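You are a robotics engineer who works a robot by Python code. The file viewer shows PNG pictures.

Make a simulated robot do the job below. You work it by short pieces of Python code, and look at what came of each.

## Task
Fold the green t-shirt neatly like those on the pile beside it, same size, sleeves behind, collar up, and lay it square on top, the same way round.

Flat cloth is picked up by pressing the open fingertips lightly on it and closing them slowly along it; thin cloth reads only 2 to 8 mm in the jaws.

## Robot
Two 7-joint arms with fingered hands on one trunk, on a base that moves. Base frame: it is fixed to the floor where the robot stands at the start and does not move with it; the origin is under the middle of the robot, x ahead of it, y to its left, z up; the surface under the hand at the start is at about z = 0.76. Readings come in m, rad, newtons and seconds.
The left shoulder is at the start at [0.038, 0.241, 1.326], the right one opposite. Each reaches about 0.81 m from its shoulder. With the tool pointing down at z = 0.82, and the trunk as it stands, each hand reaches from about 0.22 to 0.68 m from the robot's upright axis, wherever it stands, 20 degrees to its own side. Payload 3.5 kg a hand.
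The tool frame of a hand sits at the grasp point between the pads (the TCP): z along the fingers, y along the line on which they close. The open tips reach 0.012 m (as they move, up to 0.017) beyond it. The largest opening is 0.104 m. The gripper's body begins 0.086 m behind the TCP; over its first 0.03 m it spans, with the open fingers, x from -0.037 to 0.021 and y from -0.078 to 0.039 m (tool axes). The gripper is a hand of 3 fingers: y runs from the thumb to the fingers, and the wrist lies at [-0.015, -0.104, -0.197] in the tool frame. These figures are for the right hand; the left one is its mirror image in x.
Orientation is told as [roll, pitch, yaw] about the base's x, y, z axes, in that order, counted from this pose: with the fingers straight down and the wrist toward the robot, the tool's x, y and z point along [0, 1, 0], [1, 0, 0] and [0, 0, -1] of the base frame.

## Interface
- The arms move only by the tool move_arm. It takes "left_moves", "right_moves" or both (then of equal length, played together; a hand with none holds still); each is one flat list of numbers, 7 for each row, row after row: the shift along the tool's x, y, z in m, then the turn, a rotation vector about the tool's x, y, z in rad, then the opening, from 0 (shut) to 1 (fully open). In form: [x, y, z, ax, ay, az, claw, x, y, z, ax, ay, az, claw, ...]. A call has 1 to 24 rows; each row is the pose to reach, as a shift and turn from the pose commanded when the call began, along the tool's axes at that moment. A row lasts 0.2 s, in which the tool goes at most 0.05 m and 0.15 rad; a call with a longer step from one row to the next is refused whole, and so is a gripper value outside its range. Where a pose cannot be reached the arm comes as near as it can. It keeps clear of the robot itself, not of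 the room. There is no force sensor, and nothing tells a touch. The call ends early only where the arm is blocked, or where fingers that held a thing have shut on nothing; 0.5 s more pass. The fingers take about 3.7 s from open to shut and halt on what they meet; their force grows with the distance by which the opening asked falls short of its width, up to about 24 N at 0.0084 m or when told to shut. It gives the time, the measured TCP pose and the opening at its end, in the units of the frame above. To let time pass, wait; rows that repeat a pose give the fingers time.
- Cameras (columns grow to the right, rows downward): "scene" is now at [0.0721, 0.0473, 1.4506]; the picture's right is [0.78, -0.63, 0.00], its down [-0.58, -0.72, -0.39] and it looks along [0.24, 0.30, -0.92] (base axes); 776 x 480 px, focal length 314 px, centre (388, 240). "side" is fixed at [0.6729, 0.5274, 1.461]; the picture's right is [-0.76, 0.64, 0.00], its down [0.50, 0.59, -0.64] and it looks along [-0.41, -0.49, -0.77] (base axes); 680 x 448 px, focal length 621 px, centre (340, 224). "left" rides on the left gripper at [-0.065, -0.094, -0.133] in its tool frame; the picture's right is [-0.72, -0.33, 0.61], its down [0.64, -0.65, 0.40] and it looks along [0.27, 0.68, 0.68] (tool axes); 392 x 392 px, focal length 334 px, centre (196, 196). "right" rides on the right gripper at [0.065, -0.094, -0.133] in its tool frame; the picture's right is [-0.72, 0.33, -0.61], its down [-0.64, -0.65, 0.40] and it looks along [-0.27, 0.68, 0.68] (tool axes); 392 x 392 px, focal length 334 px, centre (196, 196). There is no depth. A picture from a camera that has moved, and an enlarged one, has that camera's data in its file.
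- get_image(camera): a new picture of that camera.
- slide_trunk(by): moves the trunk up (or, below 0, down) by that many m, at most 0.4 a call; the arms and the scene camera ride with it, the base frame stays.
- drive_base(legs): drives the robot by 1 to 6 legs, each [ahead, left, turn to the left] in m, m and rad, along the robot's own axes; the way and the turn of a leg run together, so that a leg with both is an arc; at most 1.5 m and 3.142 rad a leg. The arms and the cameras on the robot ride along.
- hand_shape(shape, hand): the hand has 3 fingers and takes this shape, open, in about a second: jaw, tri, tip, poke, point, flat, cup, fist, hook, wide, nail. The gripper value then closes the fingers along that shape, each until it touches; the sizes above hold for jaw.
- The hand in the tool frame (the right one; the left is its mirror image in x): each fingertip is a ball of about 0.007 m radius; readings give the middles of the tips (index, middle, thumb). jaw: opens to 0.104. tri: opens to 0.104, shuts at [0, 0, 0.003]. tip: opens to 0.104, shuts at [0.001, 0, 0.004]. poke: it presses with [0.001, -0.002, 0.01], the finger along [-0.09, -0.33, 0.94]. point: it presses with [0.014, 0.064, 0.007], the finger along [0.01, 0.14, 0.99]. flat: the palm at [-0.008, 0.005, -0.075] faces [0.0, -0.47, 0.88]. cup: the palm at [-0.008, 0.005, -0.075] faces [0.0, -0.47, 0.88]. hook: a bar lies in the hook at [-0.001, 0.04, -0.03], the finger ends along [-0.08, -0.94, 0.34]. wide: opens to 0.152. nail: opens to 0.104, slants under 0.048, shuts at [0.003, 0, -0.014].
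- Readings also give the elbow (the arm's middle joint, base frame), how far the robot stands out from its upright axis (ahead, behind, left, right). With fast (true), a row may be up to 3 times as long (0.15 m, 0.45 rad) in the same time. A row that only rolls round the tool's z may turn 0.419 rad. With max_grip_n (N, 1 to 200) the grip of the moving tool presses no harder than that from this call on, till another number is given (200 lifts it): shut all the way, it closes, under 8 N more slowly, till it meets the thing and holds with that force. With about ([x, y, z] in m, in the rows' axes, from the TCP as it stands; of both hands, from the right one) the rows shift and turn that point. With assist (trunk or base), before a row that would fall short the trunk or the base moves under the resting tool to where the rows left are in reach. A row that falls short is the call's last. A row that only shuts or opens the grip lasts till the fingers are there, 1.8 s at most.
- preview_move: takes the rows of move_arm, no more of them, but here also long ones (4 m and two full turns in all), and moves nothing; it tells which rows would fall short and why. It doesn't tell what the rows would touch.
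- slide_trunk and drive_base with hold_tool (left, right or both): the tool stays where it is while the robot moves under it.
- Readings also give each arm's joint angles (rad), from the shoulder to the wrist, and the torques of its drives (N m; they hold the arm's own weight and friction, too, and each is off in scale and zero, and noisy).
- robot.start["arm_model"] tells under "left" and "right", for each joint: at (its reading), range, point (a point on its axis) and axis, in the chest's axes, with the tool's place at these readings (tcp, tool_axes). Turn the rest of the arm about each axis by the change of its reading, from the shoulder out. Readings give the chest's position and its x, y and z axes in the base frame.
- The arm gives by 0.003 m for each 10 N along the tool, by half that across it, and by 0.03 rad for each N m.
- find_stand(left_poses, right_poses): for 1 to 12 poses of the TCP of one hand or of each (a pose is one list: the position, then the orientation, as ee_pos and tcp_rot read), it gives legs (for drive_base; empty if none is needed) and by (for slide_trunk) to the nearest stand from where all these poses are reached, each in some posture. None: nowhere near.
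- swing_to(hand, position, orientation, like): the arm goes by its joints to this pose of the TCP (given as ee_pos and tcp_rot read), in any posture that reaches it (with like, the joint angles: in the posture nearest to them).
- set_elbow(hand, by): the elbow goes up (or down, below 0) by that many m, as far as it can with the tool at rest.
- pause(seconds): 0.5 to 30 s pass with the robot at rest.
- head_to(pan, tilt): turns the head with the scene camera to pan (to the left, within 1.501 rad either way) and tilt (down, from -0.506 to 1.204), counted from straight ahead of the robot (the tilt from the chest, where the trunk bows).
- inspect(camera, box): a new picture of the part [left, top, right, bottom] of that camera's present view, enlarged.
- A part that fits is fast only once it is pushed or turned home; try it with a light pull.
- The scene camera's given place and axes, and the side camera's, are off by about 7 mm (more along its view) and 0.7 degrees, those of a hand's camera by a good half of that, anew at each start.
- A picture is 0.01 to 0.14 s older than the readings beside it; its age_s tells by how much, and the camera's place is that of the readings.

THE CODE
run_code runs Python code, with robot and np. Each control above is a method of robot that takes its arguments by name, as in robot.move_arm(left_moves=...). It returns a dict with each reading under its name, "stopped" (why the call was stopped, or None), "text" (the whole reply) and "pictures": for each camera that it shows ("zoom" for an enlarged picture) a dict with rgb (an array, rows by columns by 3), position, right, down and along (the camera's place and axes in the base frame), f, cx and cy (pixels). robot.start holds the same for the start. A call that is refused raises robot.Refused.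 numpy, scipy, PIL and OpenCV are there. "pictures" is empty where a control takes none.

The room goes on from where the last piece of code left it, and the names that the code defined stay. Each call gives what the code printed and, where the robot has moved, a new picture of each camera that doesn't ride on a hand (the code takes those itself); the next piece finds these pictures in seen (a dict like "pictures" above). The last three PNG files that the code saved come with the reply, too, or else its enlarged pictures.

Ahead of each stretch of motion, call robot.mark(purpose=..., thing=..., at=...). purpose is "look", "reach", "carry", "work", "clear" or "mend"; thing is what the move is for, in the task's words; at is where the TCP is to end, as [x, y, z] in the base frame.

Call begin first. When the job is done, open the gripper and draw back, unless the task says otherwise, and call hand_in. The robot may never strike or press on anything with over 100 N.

Request:
begin()

```text
The code runs in /workdir/runs/start0.
clock: 0.0
left_ee_pos: [0.3059, 0.3448, 1.0043]
left_tcp_rot: [0.0, 0.0, -0.002]
left_gripper_width: 0.1036
left_shape: jaw
left_fingertips: [[-0.0059, 0.0584, 0.003], [0.0111, 0.0589, 0.0046], [0.0008, -0.0591, 0.0023]]
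left_joint angles: [-0.522, 0.77, 0.349, 2.503, 0.606, -1.29, 0.443]
left_joint torques: [1.28, 9.01, 4.6, 3.78, -0.14, 0.47, 0.02]
left_elbow: [-0.053, 0.457, 1.135]
right_ee_pos: [0.4655, 0.0126, 1.0834]
right_tcp_rot: [0.0, 0.0, 0.002]
right_gripper_width: 0.1036
right_shape: jaw
right_fingertips: [[0.0064, 0.0574, 0.0037], [-0.0108, 0.0598, 0.0043], [0.0006, -0.0588, 0.0015]]
right_joint angles: [1.309, 0.215, -1.388, 1.812, 0.646, -1.698, 1.44]
right_joint torques: [12.11, -1.45, 4.99, 0.86, -0.52, 0.12, 0.09]
right_elbow: [0.326, -0.277, 1.239]
trunk travel left (down, up): [-0.421, 0.333]
robot x, y, heading: [0.0022, -0.0024, -0.001]
stands out: [0.54, 0.24, 0.53, 0.33]
chest position: [0.0184, -0.0, 1.3271]
chest axes: [[0.9987, 0.0, -0.0511], [0.0, 1.0, 0.0], [0.0511, 0.0, 0.9987]]
head pan, tilt: [0.888, 1.175]
at 0 s; pictures: scene, side
```

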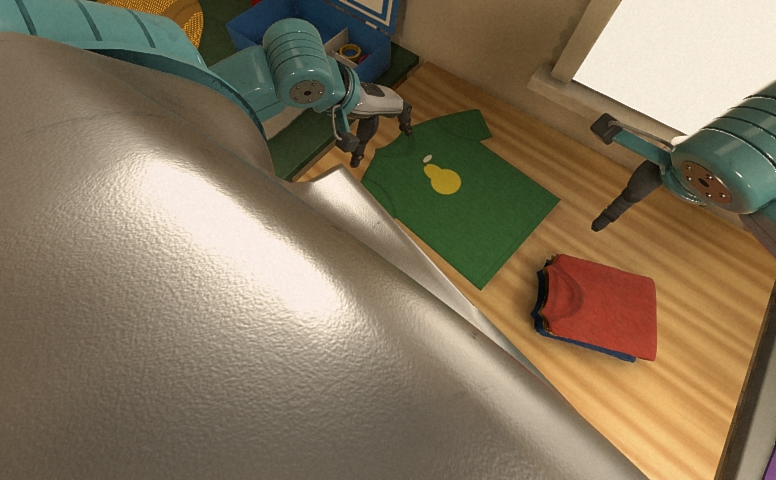

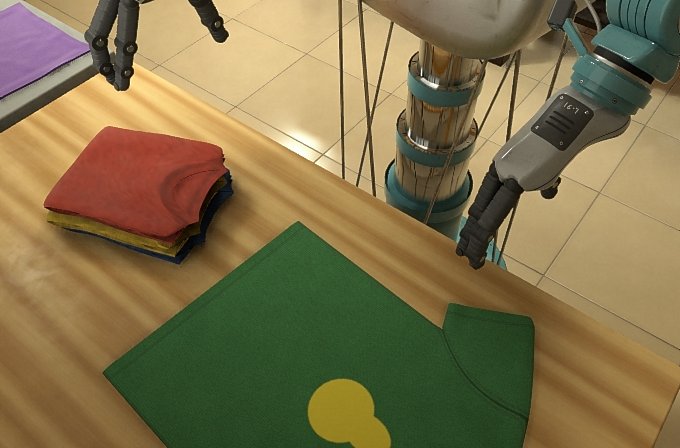

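```python
import numpy as np, cv2
from PIL import Image
print(robot.start.keys())
print(robot.start['arm_model'])
P=robot.start['pictures']
for k,v in P.items():
    print(k,{a:(b if a!='rgb' else b.shape) for a,b in v.items()})
def ray(p,u,v):
    d=np.array(p['along'])+np.array(p['right'])*(u-p['cx'])/p['f']+np.array(p['down'])*(v-p['cy'])/p['f']
    return np.array(p['position']),d
def px2w(p,u,v,z=0.76):
    o,d=ray(p,u,v); return o+d*(z-o[2])/d[2]
def w2px(p,X):
    X=np.array(X)-np.array(p['position'])
    return np.array([p['cx']+p['f']*(X@np.array(p['right']))/(X@np.array(p['along'])),p['cy']+p['f']*(X@np.array(p['down']))/(X@np.array(p['along']))])
def save(p,name,s=1):
    im=Image.fromarray(p['rgb'] if isinstance(p,dict) else p)
    if s!=1: im=im.resize((int(im.width*s),int(im.height*s)),Image.LANCZOS)
    im.save(name)
a=robot.inspect(camera='scene',box=[340,80,680,380])
b=robot.inspect(camera='side',box=[20,100,260,290])
print(a['text'])
```

```text
dict_keys(['stopped', 'text', 'clock', 'left_ee_pos', 'left_tcp_rot', 'left_gripper_width', 'left_shape', 'left_fingertips', 'left_joint angles', 'left_joint torques', 'left_elbow', 'right_ee_pos', 'right_tcp_rot', 'right_gripper_width', 'right_shape', 'right_fingertips', 'right_joint angles', 'right_joint torques', 'right_elbow', 'trunk travel left (down, up)', 'robot x, y, heading', 'stands out', 'chest position', 'chest axes', 'head pan, tilt', 'pictures', 'arm_model'])
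{'left': {'at': [-0.52133, 0.76952, 0.34924, 2.5035, 0.6065, -1.2891, 0.44279], 'range': [[-1.15192, 2.96706], [-0.40143, 2.56563], [-2.56563, 2.56563], [0.03491, 2.51327], [-2.86234, 2.86234], [-2.00713, 2.00713], [-3.00197, 3.00197]], 'point': [[0.02, 0.1735, 0.0], [0.02, 0.2405, 0.0], [-0.0124, 0.3035, -0.0564], [-0.0611, 0.4574, -0.1954], [0.0295, 0.4383, -0.1814], [0.1891, 0.3602, -0.1162], [0.2245, 0.3601, -0.1583]], 'axis': [[0.0, -1.0, 0.0], [0.8671, 0.0, -0.498], [0.3577, -0.6958, 0.6228], [-0.0289, -0.6749, -0.7373], [-0.8434, 0.4124, -0.3445], [-0.3295, -0.9033, -0.2747], [-0.6422, 0.0012, 0.7665]], 'slides': [False, False, False, False, False, False, False], 'tcp': [0.3036, 0.3448, -0.3077], 'tool_axes': [[0.0012, 1.0, -0.0006], [0.9987, -0.0012, 0.0516], [0.0516, -0.0006, -0.9987]]}, 'right': {'at': [1.30935, 0.21415, -1.38684, 1.81165, 0.64577, -1.69751, 1.44042], 'range': [[-1.15192, 2.96706], [-0.40143, 2.56563], [-2.56563, 2.56563], [0.03491, 2.51327], [-2.86234, 2.86234], [-2.00713, 2.00713], [-3.00197, 3.00197]], 'point': [[0.02, -0.1735, 0.0], [0.02, -0.2405, 0.0], [0.1054, -0.2598, -0.0229], [0.3119, -0.277, -0.0726], [0.3414, -0.1888, -0.0629], [0.3446, -0.0026, -0.0289], [0.3799, -0.0025, -0.0711]], 'axis': [[0.0, -1.0, 0.0], [-0.2585, 0.0, -0.966], [0.9439, -0.2126, -0.2525], [0.2165, -0.1788, 0.9598], [0.0169, 0.9836, 0.1794], [0.7604, -0.1292, 0.6365], [0.6419, 0.0003, -0.7668]], 'slides': [False, False, False, False, False, False, False], 'tcp': [0.459, 0.0126, -0.2206], 'tool_axes': [[-0.0009, 1.0, -0.0003], [0.9987, 0.0009, 0.0512], [0.0512, -0.0002, -0.9987]]}}
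scene {'position': array([0.0721, 0.0473, 1.4506]), 'right': array([ 0.7763, -0.6303,  0.    ]), 'down': array([-0.5816, -0.7163, -0.3857]), 'along': array([ 0.2431,  0.2994, -0.9226]), 'f': 313.9, 'cx': 388.0, 'cy': 240.0, 'age_s': 0.046, 'rgb': (480, 776, 3)}
right {'position': array([0.3716, 0.0783, 1.2164]), 'right': array([ 0.3264, -0.7187,  0.6139]), 'down': array([-0.6522, -0.6414, -0.4041]), 'along': array([ 0.6842, -0.2684, -0.6781]), 'f': 334.0, 'cx': 196.0, 'cy': 196.0, 'age_s': 0.022, 'rgb': (392, 392, 3)}
left {'position': array([0.2118, 0.2804, 1.1375]), 'right': array([-0.3266, -0.7195, -0.6129]), 'down': array([-0.6518,  0.6411, -0.4051]), 'along': array([ 0.6845,  0.2672, -0.6783]), 'f': 334.0, 'cx': 196.0, 'cy': 196.0, 'age_s': 0.026, 'rgb': (392, 392, 3)}
side {'position': array([0.6729, 0.5274, 1.461 ]), 'right': array([-0.7647,  0.6444,  0.    ]), 'down': array([ 0.4972,  0.59  , -0.6361]), 'along': array([-0.4099, -0.4864, -0.7716]), 'f': 621.4, 'cx': 340.0, 'cy': 224.0, 'age_s': 0.096, 'rgb': (448, 680, 3)}
1.60 times; it has an f, cx and cy of its own
at 0 s; pictures: 002_zoom.png, 003_zoom.png
```

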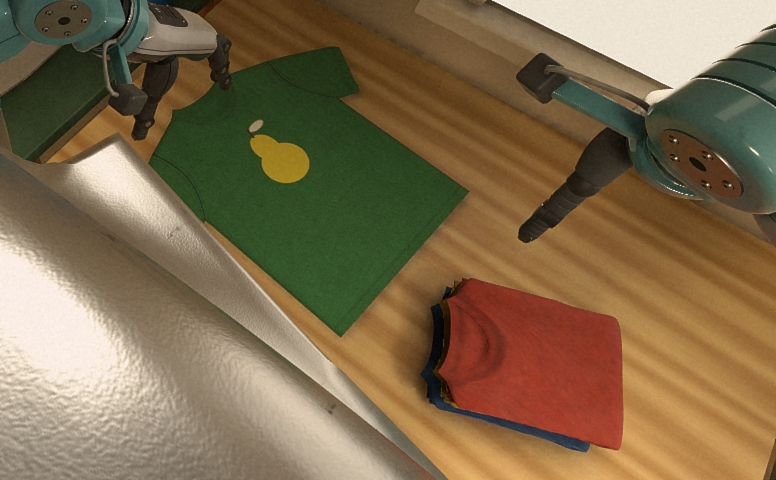

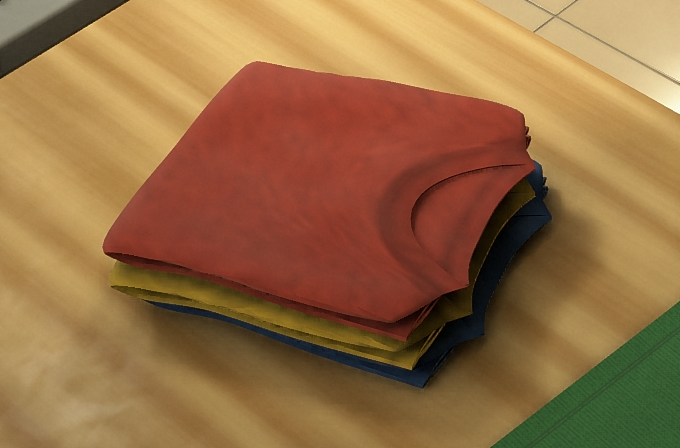

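```python
def ortho(p,x0,x1,y0,y1,z=0.76,res=0.001,grid=0.05):
    # image: up = +x, left = +y
    xs=np.arange(x1,x0,-res); ys=np.arange(y1,y0,-res)
    X,Y=np.meshgrid(xs,ys,indexing='ij')
    Q=np.stack([X,Y,np.full_like(X,z)],-1)-np.array(p['position'])
    d=Q@np.array(p['along'])
    u=p['cx']+p['f']*(Q@np.array(p['right']))/d; v=p['cy']+p['f']*(Q@np.array(p['down']))/d
    u[d<=0]=-10
    im=cv2.remap(p['rgb'],u.astype(np.float32)-0.5,v.astype(np.float32)-0.5,cv2.INTER_CUBIC)
    im=im.copy()
    if grid:
        ov=im.copy()
        for x in np.arange(np.ceil(x0/grid)*grid,x1,grid):
            r=int(round((x1-x)/res)); cv2.line(ov,(0,r),(im.shape[1],r),(255,255,255),1); cv2.putText(im,'%.2f'%x,(2,r-2),0,0.4,(255,255,255),1);cv2.putText(ov,'%.2f'%x,(2,r-2),0,0.4,(255,255,255),1)
        for y in np.arange(np.ceil(y0/grid)*grid,y1,grid):
            c=int(round((y1-y)/res)); cv2.line(ov,(c,0),(c,im.shape[0]),(255,255,255),1); cv2.putText(im,'%.2f'%y,(c+2,12),0,0.4,(255,255,255),1);cv2.putText(ov,'%.2f'%y,(c+2,12),0,0.4,(255,255,255),1)
        im=cv2.addWeighted(im,0.75,ov,0.25,0)
    return im
save(ortho(P['scene'],0.1,0.85,-0.45,0.8),'o_scene.png')
save(ortho(P['side'],0.1,0.85,-0.45,0.8),'o_side.png')
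save(np.hstack([P['left']['rgb'],P['right']['rgb']]),'hands.png',1.6)
```

```text
at 0 s; pictures: o_scene.png, o_side.png, hands.png
```

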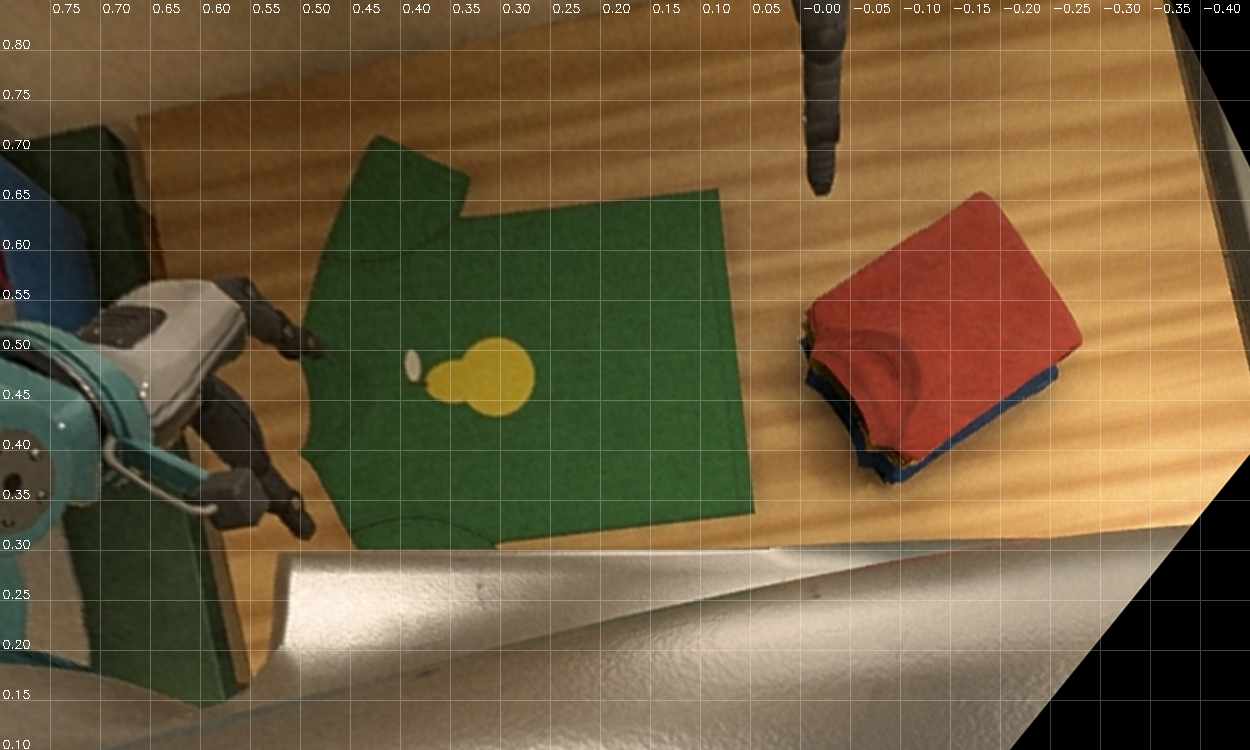

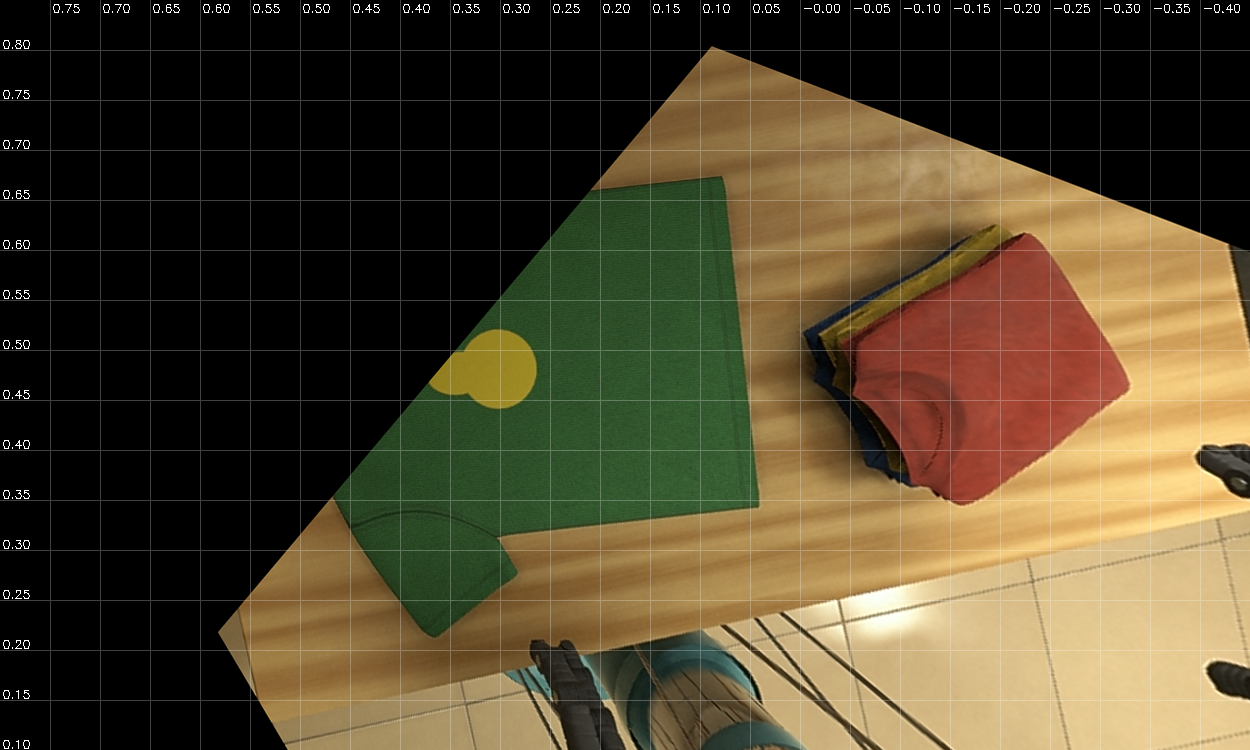

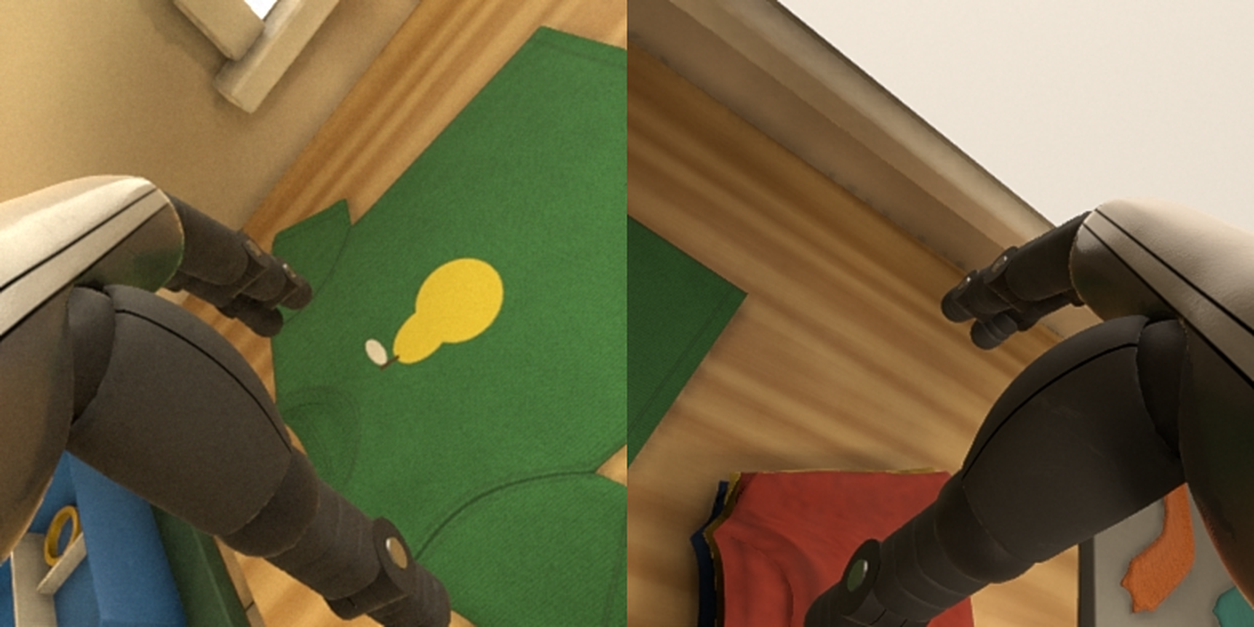

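```python
a=robot.inspect(camera='left',box=[150,200,280,330])
b=robot.inspect(camera='side',box=[130,140,250,275])
c=robot.inspect(camera='side',box=[35,170,200,275])
```

```text
at 0 s; pictures: 004_zoom.png, 005_zoom.png, 006_zoom.png
```

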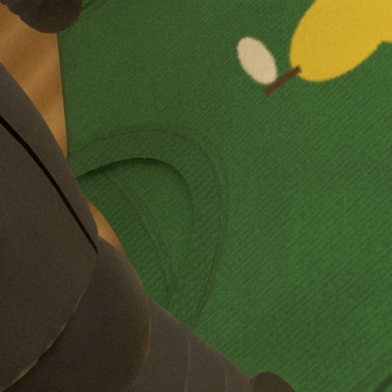

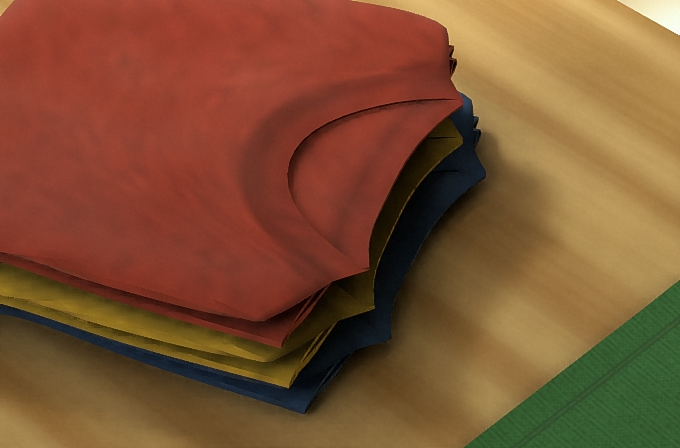

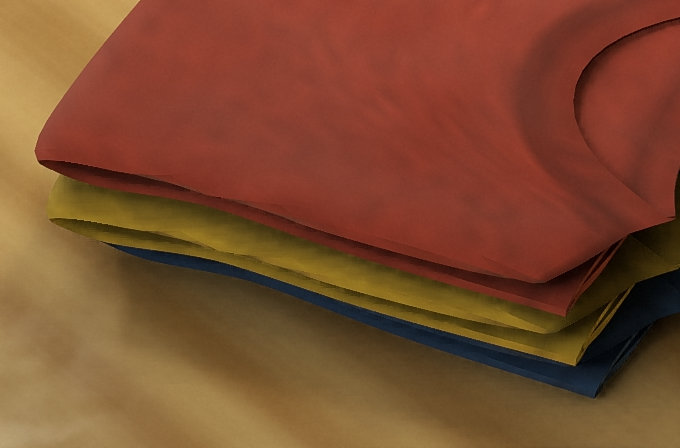

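```python
a=robot.inspect(camera='side',box=[90,320,210,420])
b=robot.inspect(camera='side',box=[420,285,550,400])
c=robot.inspect(camera='scene',box=[520,240,670,370])
```

```text
at 0 s; pictures: 007_zoom.png, 008_zoom.png, 009_zoom.png
```

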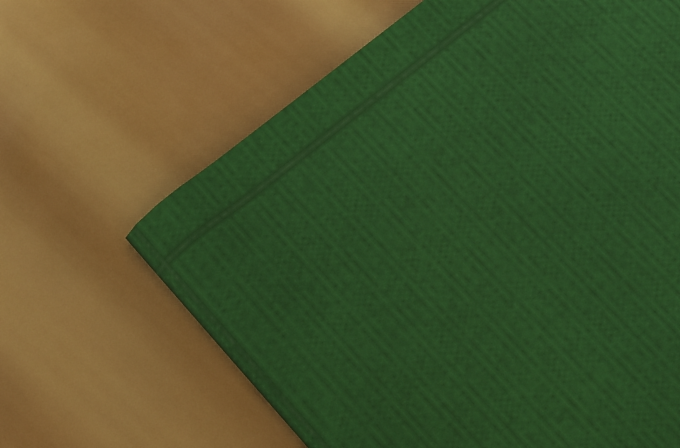

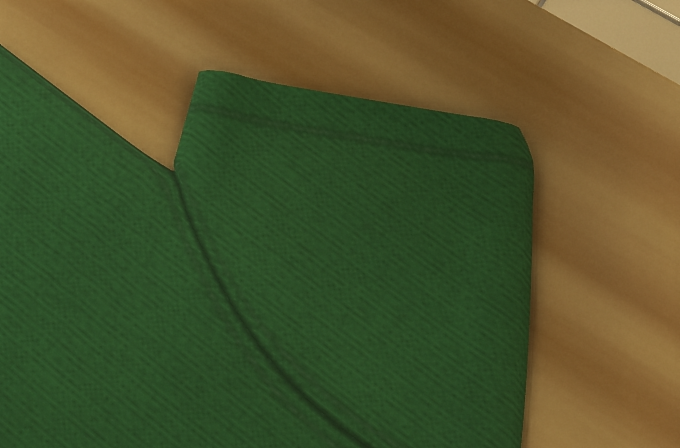

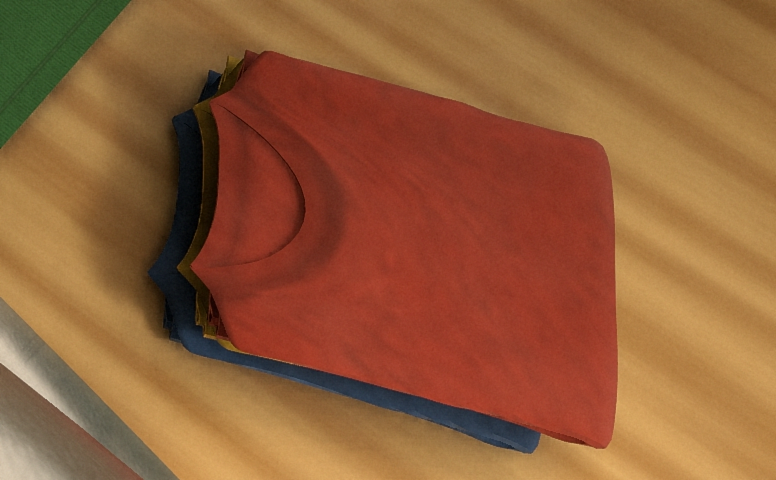

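```python
zs=c['pictures']['zoom']
zd=robot.inspect(camera='side',box=[20,100,260,290])['pictures']['zoom']
def tri(obs):
    A=np.zeros((3,3));b=np.zeros(3)
    for p,u,v in obs:
        o,d=ray(p,u,v);d=d/np.linalg.norm(d);M=np.eye(3)-np.outer(d,d);A+=M;b+=M@o
    X=np.linalg.solve(A,b)
    err=[]
    for p,u,v in obs:
        o,d=ray(p,u,v);d=d/np.linalg.norm(d);err.append(np.linalg.norm(np.cross(X-o,d)))
    return X,np.array(err)
np.set_printoptions(precision=4,suppress=True,linewidth=150)
pp={'A':((213,100),(467,288)),'B':((191,266),(535,166)),'shf':((268,52),(392,322)),'shn':((236,349),(523,114)),'bf':((603,143),(104,250)),'bn':((608,446),(252,62))}
R={}
for k,(s,d) in pp.items():
    X,e=tri([(zs,*s),(zd,*d)]);R[k]=X;print(k,X,e)
print('width sh',np.linalg.norm(R['shf']-R['shn']),'bot',np.linalg.norm(R['bf']-R['bn']),'collar',np.linalg.norm(R['A']-R['B']))
print('len',np.linalg.norm((R['A']+R['B'])/2-(R['bf']+R['bn'])/2),(R['bf']+R['bn'])/2-(R['A']+R['B'])/2)
# shirt corners, by green mask
def gmask(p):
    im=cv2.GaussianBlur(p['rgb'],(0,0),0.7).astype(int)
    return ((im[...,1]>im[...,0]+8)&(im[...,1]>im[...,2]+8)).astype(np.uint8)
for nm in ['scene','side','left','right']:
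    m=gmask(P[nm]);cs,_=cv2.findContours(m,cv2.RETR_EXTERNAL,cv2.CHAIN_APPROX_NONE)
    cs=sorted(cs,key=cv2.contourArea)[::-1]
    for cc in cs[:2]:
        if cv2.contourArea(cc)<2000: continue
        ap=cv2.approxPolyDP(cc,2.0,True)[:,0]
        print(nm,[(tuple(map(int,q)),tuple(np.round(px2w(P[nm],q[0]+.5,q[1]+.5,0.762)[:2],3).tolist())) for q in ap])
```

```text
A [ 0.4704 -0.0105  0.8062] [0.0026 0.0026]
B [ 0.3858 -0.0656  0.8079] [0.0033 0.0033]
shf [ 0.517  -0.0119  0.8103] [0.0035 0.0035]
shn [ 0.3679 -0.1078  0.8111] [0.002 0.002]
bf [ 0.6197 -0.1669  0.812 ] [0.0031 0.0031]
bn [ 0.4781 -0.2595  0.8139] [0.003 0.003]
width sh 0.1772270307625111 bot 0.16924083744340565 collar 0.10092188495812518
len 0.2128763763076027 [ 0.1208 -0.1752  0.006 ]
scene [((471, 111), (0.691, 0.43)), ((415, 126), (0.531, 0.49)), ((413, 133), (0.51, 0.475)), ((408, 137), (0.49, 0.473)), ((402, 133), (0.486, 0.494)), ((394, 142), (0.449, 0.484)), ((376, 151), (0.392, 0.491)), ((362, 183), (0.302, 0.434)), ((392, 216), (0.302, 0.312)), ((399, 218), (0.311, 0.297)), ((480, 288), (0.34, 0.049)), ((557, 199), (0.654, 0.088)), ((478, 142), (0.628, 0.339)), ((489, 134), (0.671, 0.339)), ((479, 113), (0.704, 0.41))]
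scene [((0, 0), (-0.225, 1.827)), ((0, 31), (-0.268, 1.652)), ((34, 34), (-0.185, 1.566)), ((79, 48), (-0.093, 1.406)), ((121, 47), (0.013, 1.326)), ((177, 59), (0.128, 1.162)), ((224, 78), (0.203, 0.995)), ((234, 90), (0.203, 0.931)), ((238, 90), (0.212, 0.924)), ((240, 95), (0.207, 0.903)), ((244, 95), (0.216, 0.895)), ((250, 101), (0.218, 0.863)), ((252, 108), (0.209, 0.836)), ((256, 108), (0.218, 0.829)), ((260, 123), (0.199, 0.773)), ((287, 104), (0.296, 0.785)), ((309, 108), (0.337, 0.732)), ((314, 106), (0.352, 0.73)), ((317, 110), (0.351, 0.712)), ((326, 112), (0.366, 0.689)), ((326, 107), (0.377, 0.705)), ((334, 104), (0.402, 0.699)), ((332, 103), (0.399, 0.706)), ((337, 98), (0.422, 0.713)), ((340, 99), (0.426, 0.704)), ((345, 94), (0.449, 0.711)), ((343, 83), (0.471, 0.751)), ((339, 81), (0.466, 0.765)), ((336, 61), (0.509, 0.841)), ((324, 54), (0.498, 0.89)), ((318, 33), (0.539, 0.984)), ((313, 26), (0.546, 1.024)), ((302, 20), (0.534, 1.072)), ((287, 19), (0.498, 1.109)), ((274, 24), (0.451, 1.114)), ((265, 35), (0.399, 1.085)), ((268, 45), (0.382, 1.038)), ((266, 48), (0.37, 1.03)), ((247, 48), (0.323, 1.068)), ((220, 62), (0.226, 1.065)), ((216, 59), (0.223, 1.085)), ((222, 55), (0.246, 1.089)), ((214, 50), (0.237, 1.126)), ((212, 53), (0.226, 1.117)), ((216, 62), (0.217, 1.072)), ((210, 66), (0.194, 1.068)), ((204, 58), (0.196, 1.112)), ((210, 58), (0.21, 1.1)), ((209, 54), (0.216, 1.119)), ((203, 56), (0.197, 1.123)), ((172, 21), (0.193, 1.343)), ((163, 17), (0.178, 1.382)), ((106, 6), (0.05, 1.561)), ((92, 0), (0.024, 1.625)), ((23, 0), (-0.163, 1.777)), ((24, 8), (-0.173, 1.728)), ((30, 11), (-0.161, 1.698)), ((30, 19), (-0.174, 1.654)), ((37, 23), (-0.161, 1.618)), ((34, 24), (-0.171, 1.619)), ((38, 32), (-0.172, 1.568)), ((35, 35), (-0.184, 1.559)),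 ((24, 28), (-0.202, 1.618)), ((26, 27), (-0.196, 1.619)), ((17, 5), (-0.187, 1.76)), ((12, 4), (-0.199, 1.777)), ((12, 0), (-0.193, 1.801))]
side [((104, 371), (0.671, 0.08)), ((168, 447), (0.659, 0.212)), ((352, 447), (0.501, 0.345)), ((348, 442), (0.5, 0.338)), ((333, 443), (0.514, 0.328)), ((321, 438), (0.521, 0.314)), ((311, 428), (0.522, 0.298)), ((307, 419), (0.519, 0.287)), ((310, 396), (0.499, 0.267)), ((322, 383), (0.478, 0.263)), ((334, 378), (0.463, 0.268)), ((353, 379), (0.446, 0.284)), ((369, 391), (0.442, 0.307)), ((374, 401), (0.445, 0.321)), ((375, 416), (0.457, 0.335)), ((386, 426), (0.455, 0.352)), ((390, 434), (0.458, 0.362)), ((391, 447), (0.467, 0.373)), ((521, 447), (0.355, 0.467)), ((529, 408), (0.312, 0.444)), ((533, 328), (0.224, 0.379)), ((527, 317), (0.217, 0.364)), ((451, 303), (0.277, 0.285)), ((443, 328), (0.312, 0.305)), ((440, 329), (0.316, 0.303)), ((297, 222), (0.347, 0.045))]
left [((339, 17), (0.674, 0.081)), ((223, 140), (0.647, 0.338)), ((218, 140), (0.656, 0.345)), ((215, 126), (0.689, 0.335)), ((173, 148), (0.73, 0.426)), ((171, 158), (0.711, 0.439)), ((181, 164), (0.677, 0.426)), ((196, 181), (0.616, 0.416)), ((195, 187), (0.607, 0.422)), ((188, 194), (0.605, 0.439)), ((173, 192), (0.635, 0.464)), ((177, 198), (0.616, 0.461)), ((176, 206), (0.603, 0.469)), ((171, 210), (0.604, 0.481)), ((174, 256), (0.522, 0.507)), ((187, 272), (0.482, 0.495)), ((198, 296), (0.439, 0.493)), ((232, 324), (0.378, 0.462)), ((242, 324), (0.37, 0.449)), ((251, 334), (0.354, 0.444)), ((257, 347), (0.338, 0.444)), ((279, 368), (0.308, 0.431)), ((282, 379), (0.297, 0.434)), ((298, 391), (0.281, 0.424)), ((391, 391), (0.245, 0.346)), ((391, 304), (0.302, 0.298)), ((371, 295), (0.319, 0.307)), ((391, 276), (0.323, 0.281)), ((391, 32), (0.576, 0.071))]
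right [((1, 136), (0.659, 0.203)), ((0, 290), (0.493, 0.067)), ((72, 186), (0.668, 0.086)), ((72, 183), (0.672, 0.089))]
at 0 s; pictures: 010_zoom.png
```

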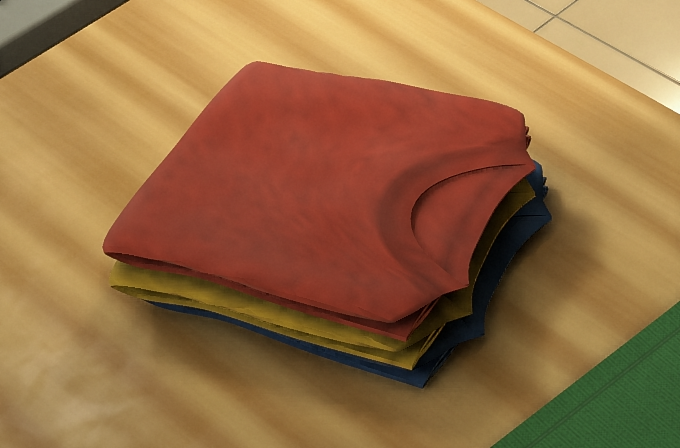

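```python
from scipy.spatial.transform import Rotation as Rot
from scipy.optimize import least_squares
save(ortho(P['side'],-1.0,0.4,-0.8,0.8,z=0.0,res=0.002,grid=0.2),'floor.png')
R0=np.array([[0,1,0],[1,0,0],[0,0,-1.]]).T
def rpy2R(r): return Rot.from_euler('xyz',r).as_matrix()@R0
def R2rpy(Rm): return Rot.from_matrix(Rm@R0.T).as_euler('xyz')
AM=robot.start['arm_model']
def fk(side,q,full=False):
    m=AM[side];Rm=np.eye(3);t=np.zeros(3);pts=[]
    for i in range(7):
        a=np.array(m['axis'][i]);a/=np.linalg.norm(a);p=np.array(m['point'][i])
        pts.append(Rm@p+t)
        Ri=Rot.from_rotvec(a*(q[i]-m['at'][i])).as_matrix()
        t=Rm@(p-Ri@p)+t;Rm=Rm@Ri
    pos=Rm@np.array(m['tcp'])+t;Rt=Rm@np.array(m['tool_axes']).T
    return (pos,Rt,np.array(pts)) if full else (pos,Rt)
for s in ['left','right']:
    p,Rt,pts=fk(s,AM[s]['at'],True)
    print(s,np.linalg.norm(np.diff(np.vstack([pts,p]),axis=0),axis=1))
yaw=0.111
print(robot.find_stand(left_poses=[[0.36,0.46,0.775,0,0,yaw],[0.535,0.475,0.775,0,0,yaw],[0.535,0.475,0.96,0,0,yaw],[0.33,0.46,0.96,0,0,yaw]],right_poses=[[0.42,0.075,0.775,0,0,yaw],[0.595,0.095,0.775,0,0,yaw],[0.595,0.095,0.96,0,0,yaw],[0.39,0.075,0.96,0,0,yaw]]))
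```

```text
left [0.067  0.0906 0.213  0.0936 0.1893 0.055  0.1697]
right [0.067  0.0905 0.2131 0.0935 0.1893 0.055  0.1698]
{'stopped': None, 'text': 'legs: [[0.0, 0.0, 0.262]]\nby: -0.3', 'legs': [[0.0, 0.0, 0.262]], 'by': -0.3, 'pictures': {}}
at 0 s; pictures: scene, side, floor.png
```

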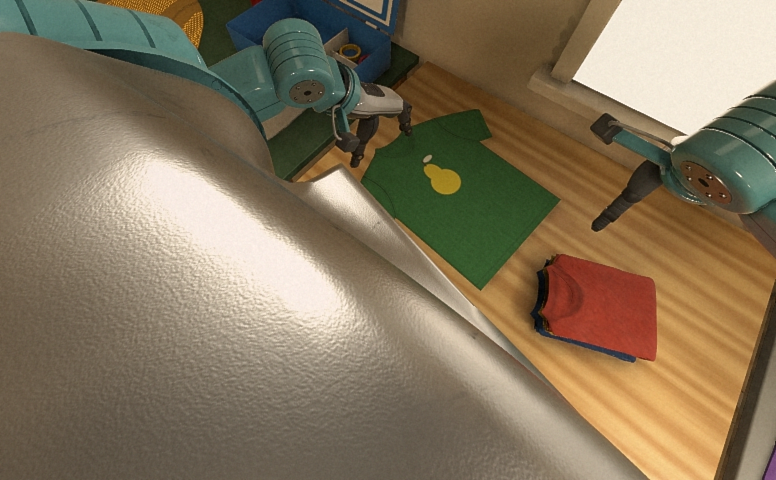

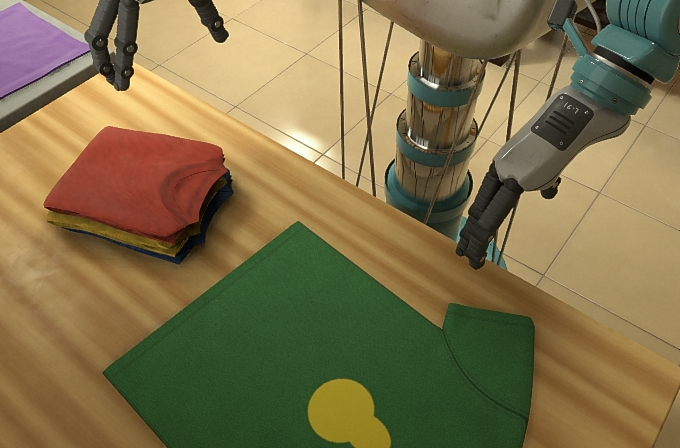

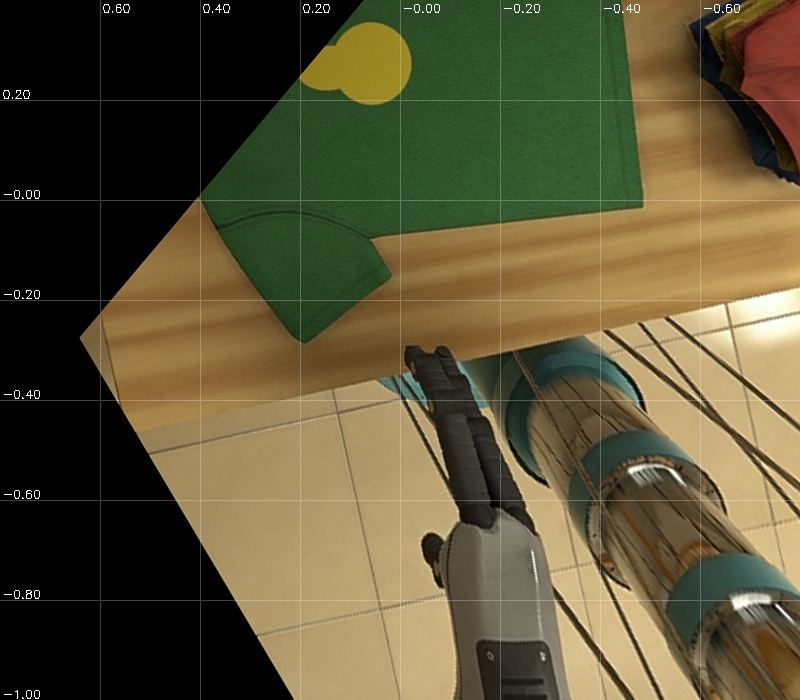

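```python
CH_R=np.array(robot.start['chest axes']).T; CH_P=np.array(robot.start['chest position'])
def Rz(a): return Rot.from_euler('z',a).as_matrix()
def ik(side,pos,Rt,stand,q0=None,tries=1):
    x,y,h,dz=stand
    cR=Rz(h)@CH_R; cP=Rz(h)@CH_P+np.array([x,y,dz])
    pl=cR.T@(np.array(pos)-cP); Rl=cR.T@Rt
    rg=np.array(AM[side]['range']); mid=rg.mean(1); hw=(rg[:,1]-rg[:,0])/2
    best=None
    for k in range(tries):
        q=np.array(q0 if q0 is not None else AM[side]['at'],float)
        if k: q=mid+hw*np.random.uniform(-.7,.7,7)
        q=np.clip(q,rg[:,0]+1e-3,rg[:,1]-1e-3)
        def f(q):
            p,Rq=fk(side,q)
            return np.r_[(p-pl)*100,Rot.from_matrix(Rq@Rl.T).as_rotvec()*30,0.3*((q-mid)/hw)**3]
        s=least_squares(f,q,bounds=(rg[:,0],rg[:,1]),max_nfev=60)
        if best is None or s.cost<best.cost: best=s
    q=best.x;p,Rq,pts=fk(side,q,True)
    return q,np.linalg.norm(p-pl),np.linalg.norm(Rot.from_matrix(Rq@Rl.T).as_rotvec()),np.min(hw-np.abs(q-mid)),cR@pts[3]+cP
Rt=rpy2R([0,0,yaw])
for dz in [0,-0.1,-0.18]:
    st=(-0.04,0.22,yaw,dz);print(st)
    for s,pl in [('left',[[0.36,0.46,0.775],[0.32,0.46,0.775],[0.5,0.475,0.96],[0.54,0.475,0.775],[0.33,0.46,0.96]]),('right',[[0.42,0.075,0.775],[0.38,0.075,0.775],[0.56,0.095,0.96],[0.60,0.095,0.775],[0.39,0.075,0.96]])]:
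        for p in pl:
            q,e,er,mg,el=ik(s,p,Rt,st)
            print(s,p,np.round(q,2),round(e,4),round(er,3),round(mg,2),el)
```

```text
(-0.04, 0.22, 0.111, 0)
left [0.36, 0.46, 0.775] [ 0.22  0.5  -0.79  1.56 -0.03 -0.89  0.92] 0.0 0.0 0.9 [0.0243 0.5968 1.0593]
left [0.32, 0.46, 0.775] [ 0.04  0.49 -0.66  1.69 -0.1  -0.9   0.86] 0.0 0.0 0.83 [-0.0218  0.5909  1.0513]
left [0.5, 0.475, 0.96] [ 0.99  0.63 -1.19  1.55  0.56 -1.12  0.96] 0.0 0.0 0.89 [0.1685 0.6419 1.1809]
left [0.54, 0.475, 0.775] [ 0.91  0.06 -1.12  0.29  0.6  -0.39  0.54] 0.0006 0.001 0.25 [0.2077 0.4824 1.1373]
left [0.33, 0.46, 0.96] [ 0.58  0.89 -1.05  2.24  0.29 -1.39  1.18] 0.0 0.0 0.27 [0.0647 0.6932 1.1522]
right [0.42, 0.075, 0.775] [ 0.31  0.52 -0.87  1.5   0.01 -0.87  0.97] 0.0 0.0 0.92 [ 0.1278 -0.1337  1.0671]
right [0.38, 0.075, 0.775] [ 0.26  0.59 -0.95  1.63 -0.06 -0.92  1.11] 0.0 0.0 0.88 [ 0.1121 -0.154   1.0715]
right [0.56, 0.095, 0.96] [ 1.01  0.58 -1.18  1.45  0.57 -1.1   0.91] 0.0 0.0 0.91 [ 0.2638 -0.1317  1.1812]
right [0.6, 0.095, 0.775] [ 0.95  0.04 -1.2   0.2   0.76 -0.34  0.46] 0.0125 0.013 0.17 [0.2642 0.0266 1.145 ]
right [0.39, 0.075, 0.96] [ 0.79  0.89 -1.26  2.18  0.34 -1.35  1.28] 0.0 0.0 0.33 [ 0.1962 -0.2152  1.1769]
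(-0.04, 0.22, 0.111, -0.1)
left [0.36, 0.46, 0.775] [ 0.23  0.58 -0.69  1.92  0.1  -1.2   0.83] 0.0 0.0 0.59 [0.0224 0.62   0.9718]
left [0.32, 0.46, 0.775] [ 0.11  0.64 -0.67  2.05  0.04 -1.21  0.88] 0.0 0.0 0.47 [-0.0095  0.6313  0.9747]
left [0.5, 0.475, 0.96] [ 1.32  0.72 -1.37  1.69  0.8  -1.23  1.03] 0.0 0.0 0.78 [0.1864 0.6657 1.1579]
left [0.54, 0.475, 0.775] [ 0.88  0.39 -1.07  1.07  0.46 -0.87  0.77] 0.0 0.0 0.79 [0.1822 0.5782 1.0412]
left [0.33, 0.46, 0.96] [ 1.3   1.01 -1.51  2.41  0.66 -1.45  1.44] 0.0001 0.0 0.1 [0.1183 0.7222 1.1692]
right [0.42, 0.075, 0.775] [ 0.48  0.71 -1.    1.86  0.19 -1.15  1.06] 0.0 0.0 0.65 [ 0.1604 -0.1796  1.011 ]
right [0.38, 0.075, 0.775] [ 0.41  0.76 -1.02  1.99  0.11 -1.2   1.14] 0.0 0.0 0.52 [ 0.1419 -0.1931  1.0109]
right [0.56, 0.095, 0.96] [ 1.32  0.67 -1.36  1.6   0.81 -1.21  0.99] 0.0 0.0 0.8 [ 0.2857 -0.1522  1.1563]
right [0.6, 0.095, 0.775] [ 0.93  0.35 -1.08  0.94  0.51 -0.81  0.7 ] 0.0 0.0 0.75 [ 0.2653 -0.0668  1.0493]
right [0.39, 0.075, 0.96] [ 1.32  0.97 -1.51  2.34  0.68 -1.43  1.42] 0.0 0.0 0.17 [ 0.2346 -0.226   1.1699]
(-0.04, 0.22, 0.111, -0.18)
left [0.36, 0.46, 0.775] [ 0.62  0.83 -1.04  2.13  0.32 -1.36  1.13] 0.0 0.0 0.38 [0.08   0.6823 0.9671]
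left [0.32, 0.46, 0.775] [ 0.47  0.87 -0.96  2.27  0.25 -1.4   1.14] 0.0001 0.0 0.25 [0.0487 0.6887 0.9589]
left [0.5, 0.475, 0.96] [ 1.58  0.74 -1.47  1.71  1.   -1.29  1.03] 0.0 0.0 0.72 [0.1921 0.6708 1.1376]
left [0.54, 0.475, 0.775] [ 1.02  0.51 -1.15  1.31  0.58 -1.05  0.84] 0.0 0.0 0.91 [0.1904 0.6127 0.9993]
left [0.33, 0.46, 0.96] [ 1.7   1.03 -1.61  2.44  0.98 -1.47  1.45] 0.0001 0.0 0.07 [0.1241 0.7247 1.1589]
right [0.42, 0.075, 0.775] [ 0.82  0.86 -1.24  2.07  0.38 -1.29  1.23] 0.0 0.0 0.45 [ 0.2049 -0.2065  0.9958]
right [0.38, 0.075, 0.775] [ 0.74  0.9  -1.24  2.21  0.31 -1.36  1.29] 0.0 0.0 0.31 [ 0.1892 -0.2163  0.9907]
right [0.56, 0.095, 0.96] [ 1.57  0.69 -1.45  1.62  1.   -1.27  0.99] 0.0 0.0 0.73 [ 0.2925 -0.1563  1.1355]
right [0.6, 0.095, 0.775] [ 1.04  0.47 -1.13  1.2   0.61 -1.01  0.77] 0.0 0.0 0.87 [ 0.2771 -0.1009  1.002 ]
right [0.39, 0.075, 0.96] [ 1.7   0.98 -1.61  2.38  0.98 -1.45  1.43] 0.0001 0.0 0.14 [ 0.2403 -0.2273  1.1593]
at 0 s; pictures: none, as the robot has not moved
```

```python
robot.mark(purpose='reach',thing='green t-shirt',at=[0.36,0.45,0.80])
r=robot.drive_base(legs=[[-0.028,0.222,0.111]])
print(r['text'])
r=robot.head_to(pan=0.0,tilt=1.0)
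print(r['text'])
P2={c:robot.get_image(camera=c)['pictures'][c] for c in ['scene','side','left','right']}
save(ortho(P2['scene'],0.1,0.85,-0.45,0.8),'o_scene.png')
save(np.hstack([P2['left']['rgb'],P2['right']['rgb']]),'hands.png',1.6)
```

```text
clock: 2.0
left_ee_pos: [0.2246, 0.5963, 1.0042]
left_tcp_rot: [-0.002, 0.0, 0.112]
left_gripper_width: 0.1036
left_shape: jaw
left_fingertips: [[-0.0059, 0.0584, 0.003], [0.0111, 0.0589, 0.0046], [0.0008, -0.0591, 0.0023]]
left_joint angles: [-0.522, 0.77, 0.349, 2.503, 0.606, -1.29, 0.443]
left_joint torques: [1.08, 9.3, 4.96, 3.62, -0.12, 0.49, 0.0]
left_elbow: [-0.144, 0.668, 1.135]
right_ee_pos: [0.4206, 0.2841, 1.0835]
right_tcp_rot: [0.0, 0.0, 0.113]
right_gripper_width: 0.1036
right_shape: jaw
right_fingertips: [[0.0064, 0.0574, 0.0037], [-0.0108, 0.0598, 0.0043], [0.0006, -0.0588, 0.0015]]
right_joint angles: [1.309, 0.215, -1.388, 1.812, 0.646, -1.698, 1.44]
right_joint torques: [12.1, -1.07, 5.11, 0.55, -0.56, 0.06, 0.11]
right_elbow: [0.315, -0.02, 1.239]
trunk travel left (down, up): [-0.421, 0.333]
robot x, y, heading: [-0.0398, 0.2228, 0.113]
stands out: [0.54, 0.24, 0.53, 0.33]
chest position: [-0.0223, 0.2214, 1.3271]
chest axes: [[0.9924, 0.1122, -0.0509], [-0.1123, 0.9937, -0.0004], [0.0506, 0.0061, 0.9987]]
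head pan, tilt: [0.888, 1.175]
clock: 3.6
left_ee_pos: [0.2248, 0.5964, 1.0043]
left_tcp_rot: [0.0, 0.0, 0.112]
left_gripper_width: 0.1036
left_shape: jaw
left_fingertips: [[-0.0059, 0.0584, 0.003], [0.0111, 0.0589, 0.0046], [0.0008, -0.0591, 0.0023]]
left_joint angles: [-0.522, 0.77, 0.349, 2.503, 0.606, -1.29, 0.443]
left_joint torques: [0.98, 8.66, 5.05, 3.66, -0.15, 0.44, 0.05]
left_elbow: [-0.144, 0.668, 1.135]
right_ee_pos: [0.4207, 0.2842, 1.0834]
right_tcp_rot: [0.0, 0.0, 0.113]
right_gripper_width: 0.1036
right_shape: jaw
right_fingertips: [[0.0064, 0.0574, 0.0037], [-0.0108, 0.0598, 0.0043], [0.0006, -0.0588, 0.0015]]
right_joint angles: [1.309, 0.215, -1.388, 1.812, 0.646, -1.698, 1.44]
right_joint torques: [12.15, -1.11, 5.02, 0.87, -0.54, 0.08, 0.11]
right_elbow: [0.315, -0.019, 1.239]
trunk travel left (down, up): [-0.421, 0.333]
robot x, y, heading: [-0.0399, 0.2233, 0.115]
stands out: [0.54, 0.24, 0.53, 0.33]
chest position: [-0.0221, 0.2214, 1.3271]
chest axes: [[0.9924, 0.1122, -0.0511], [-0.1124, 0.9937, 0.0], [0.0508, 0.0057, 0.9987]]
head pan, tilt: [-0.002, 1.0]
at 4 s; pictures: scene, side, o_scene.png, hands.png
```

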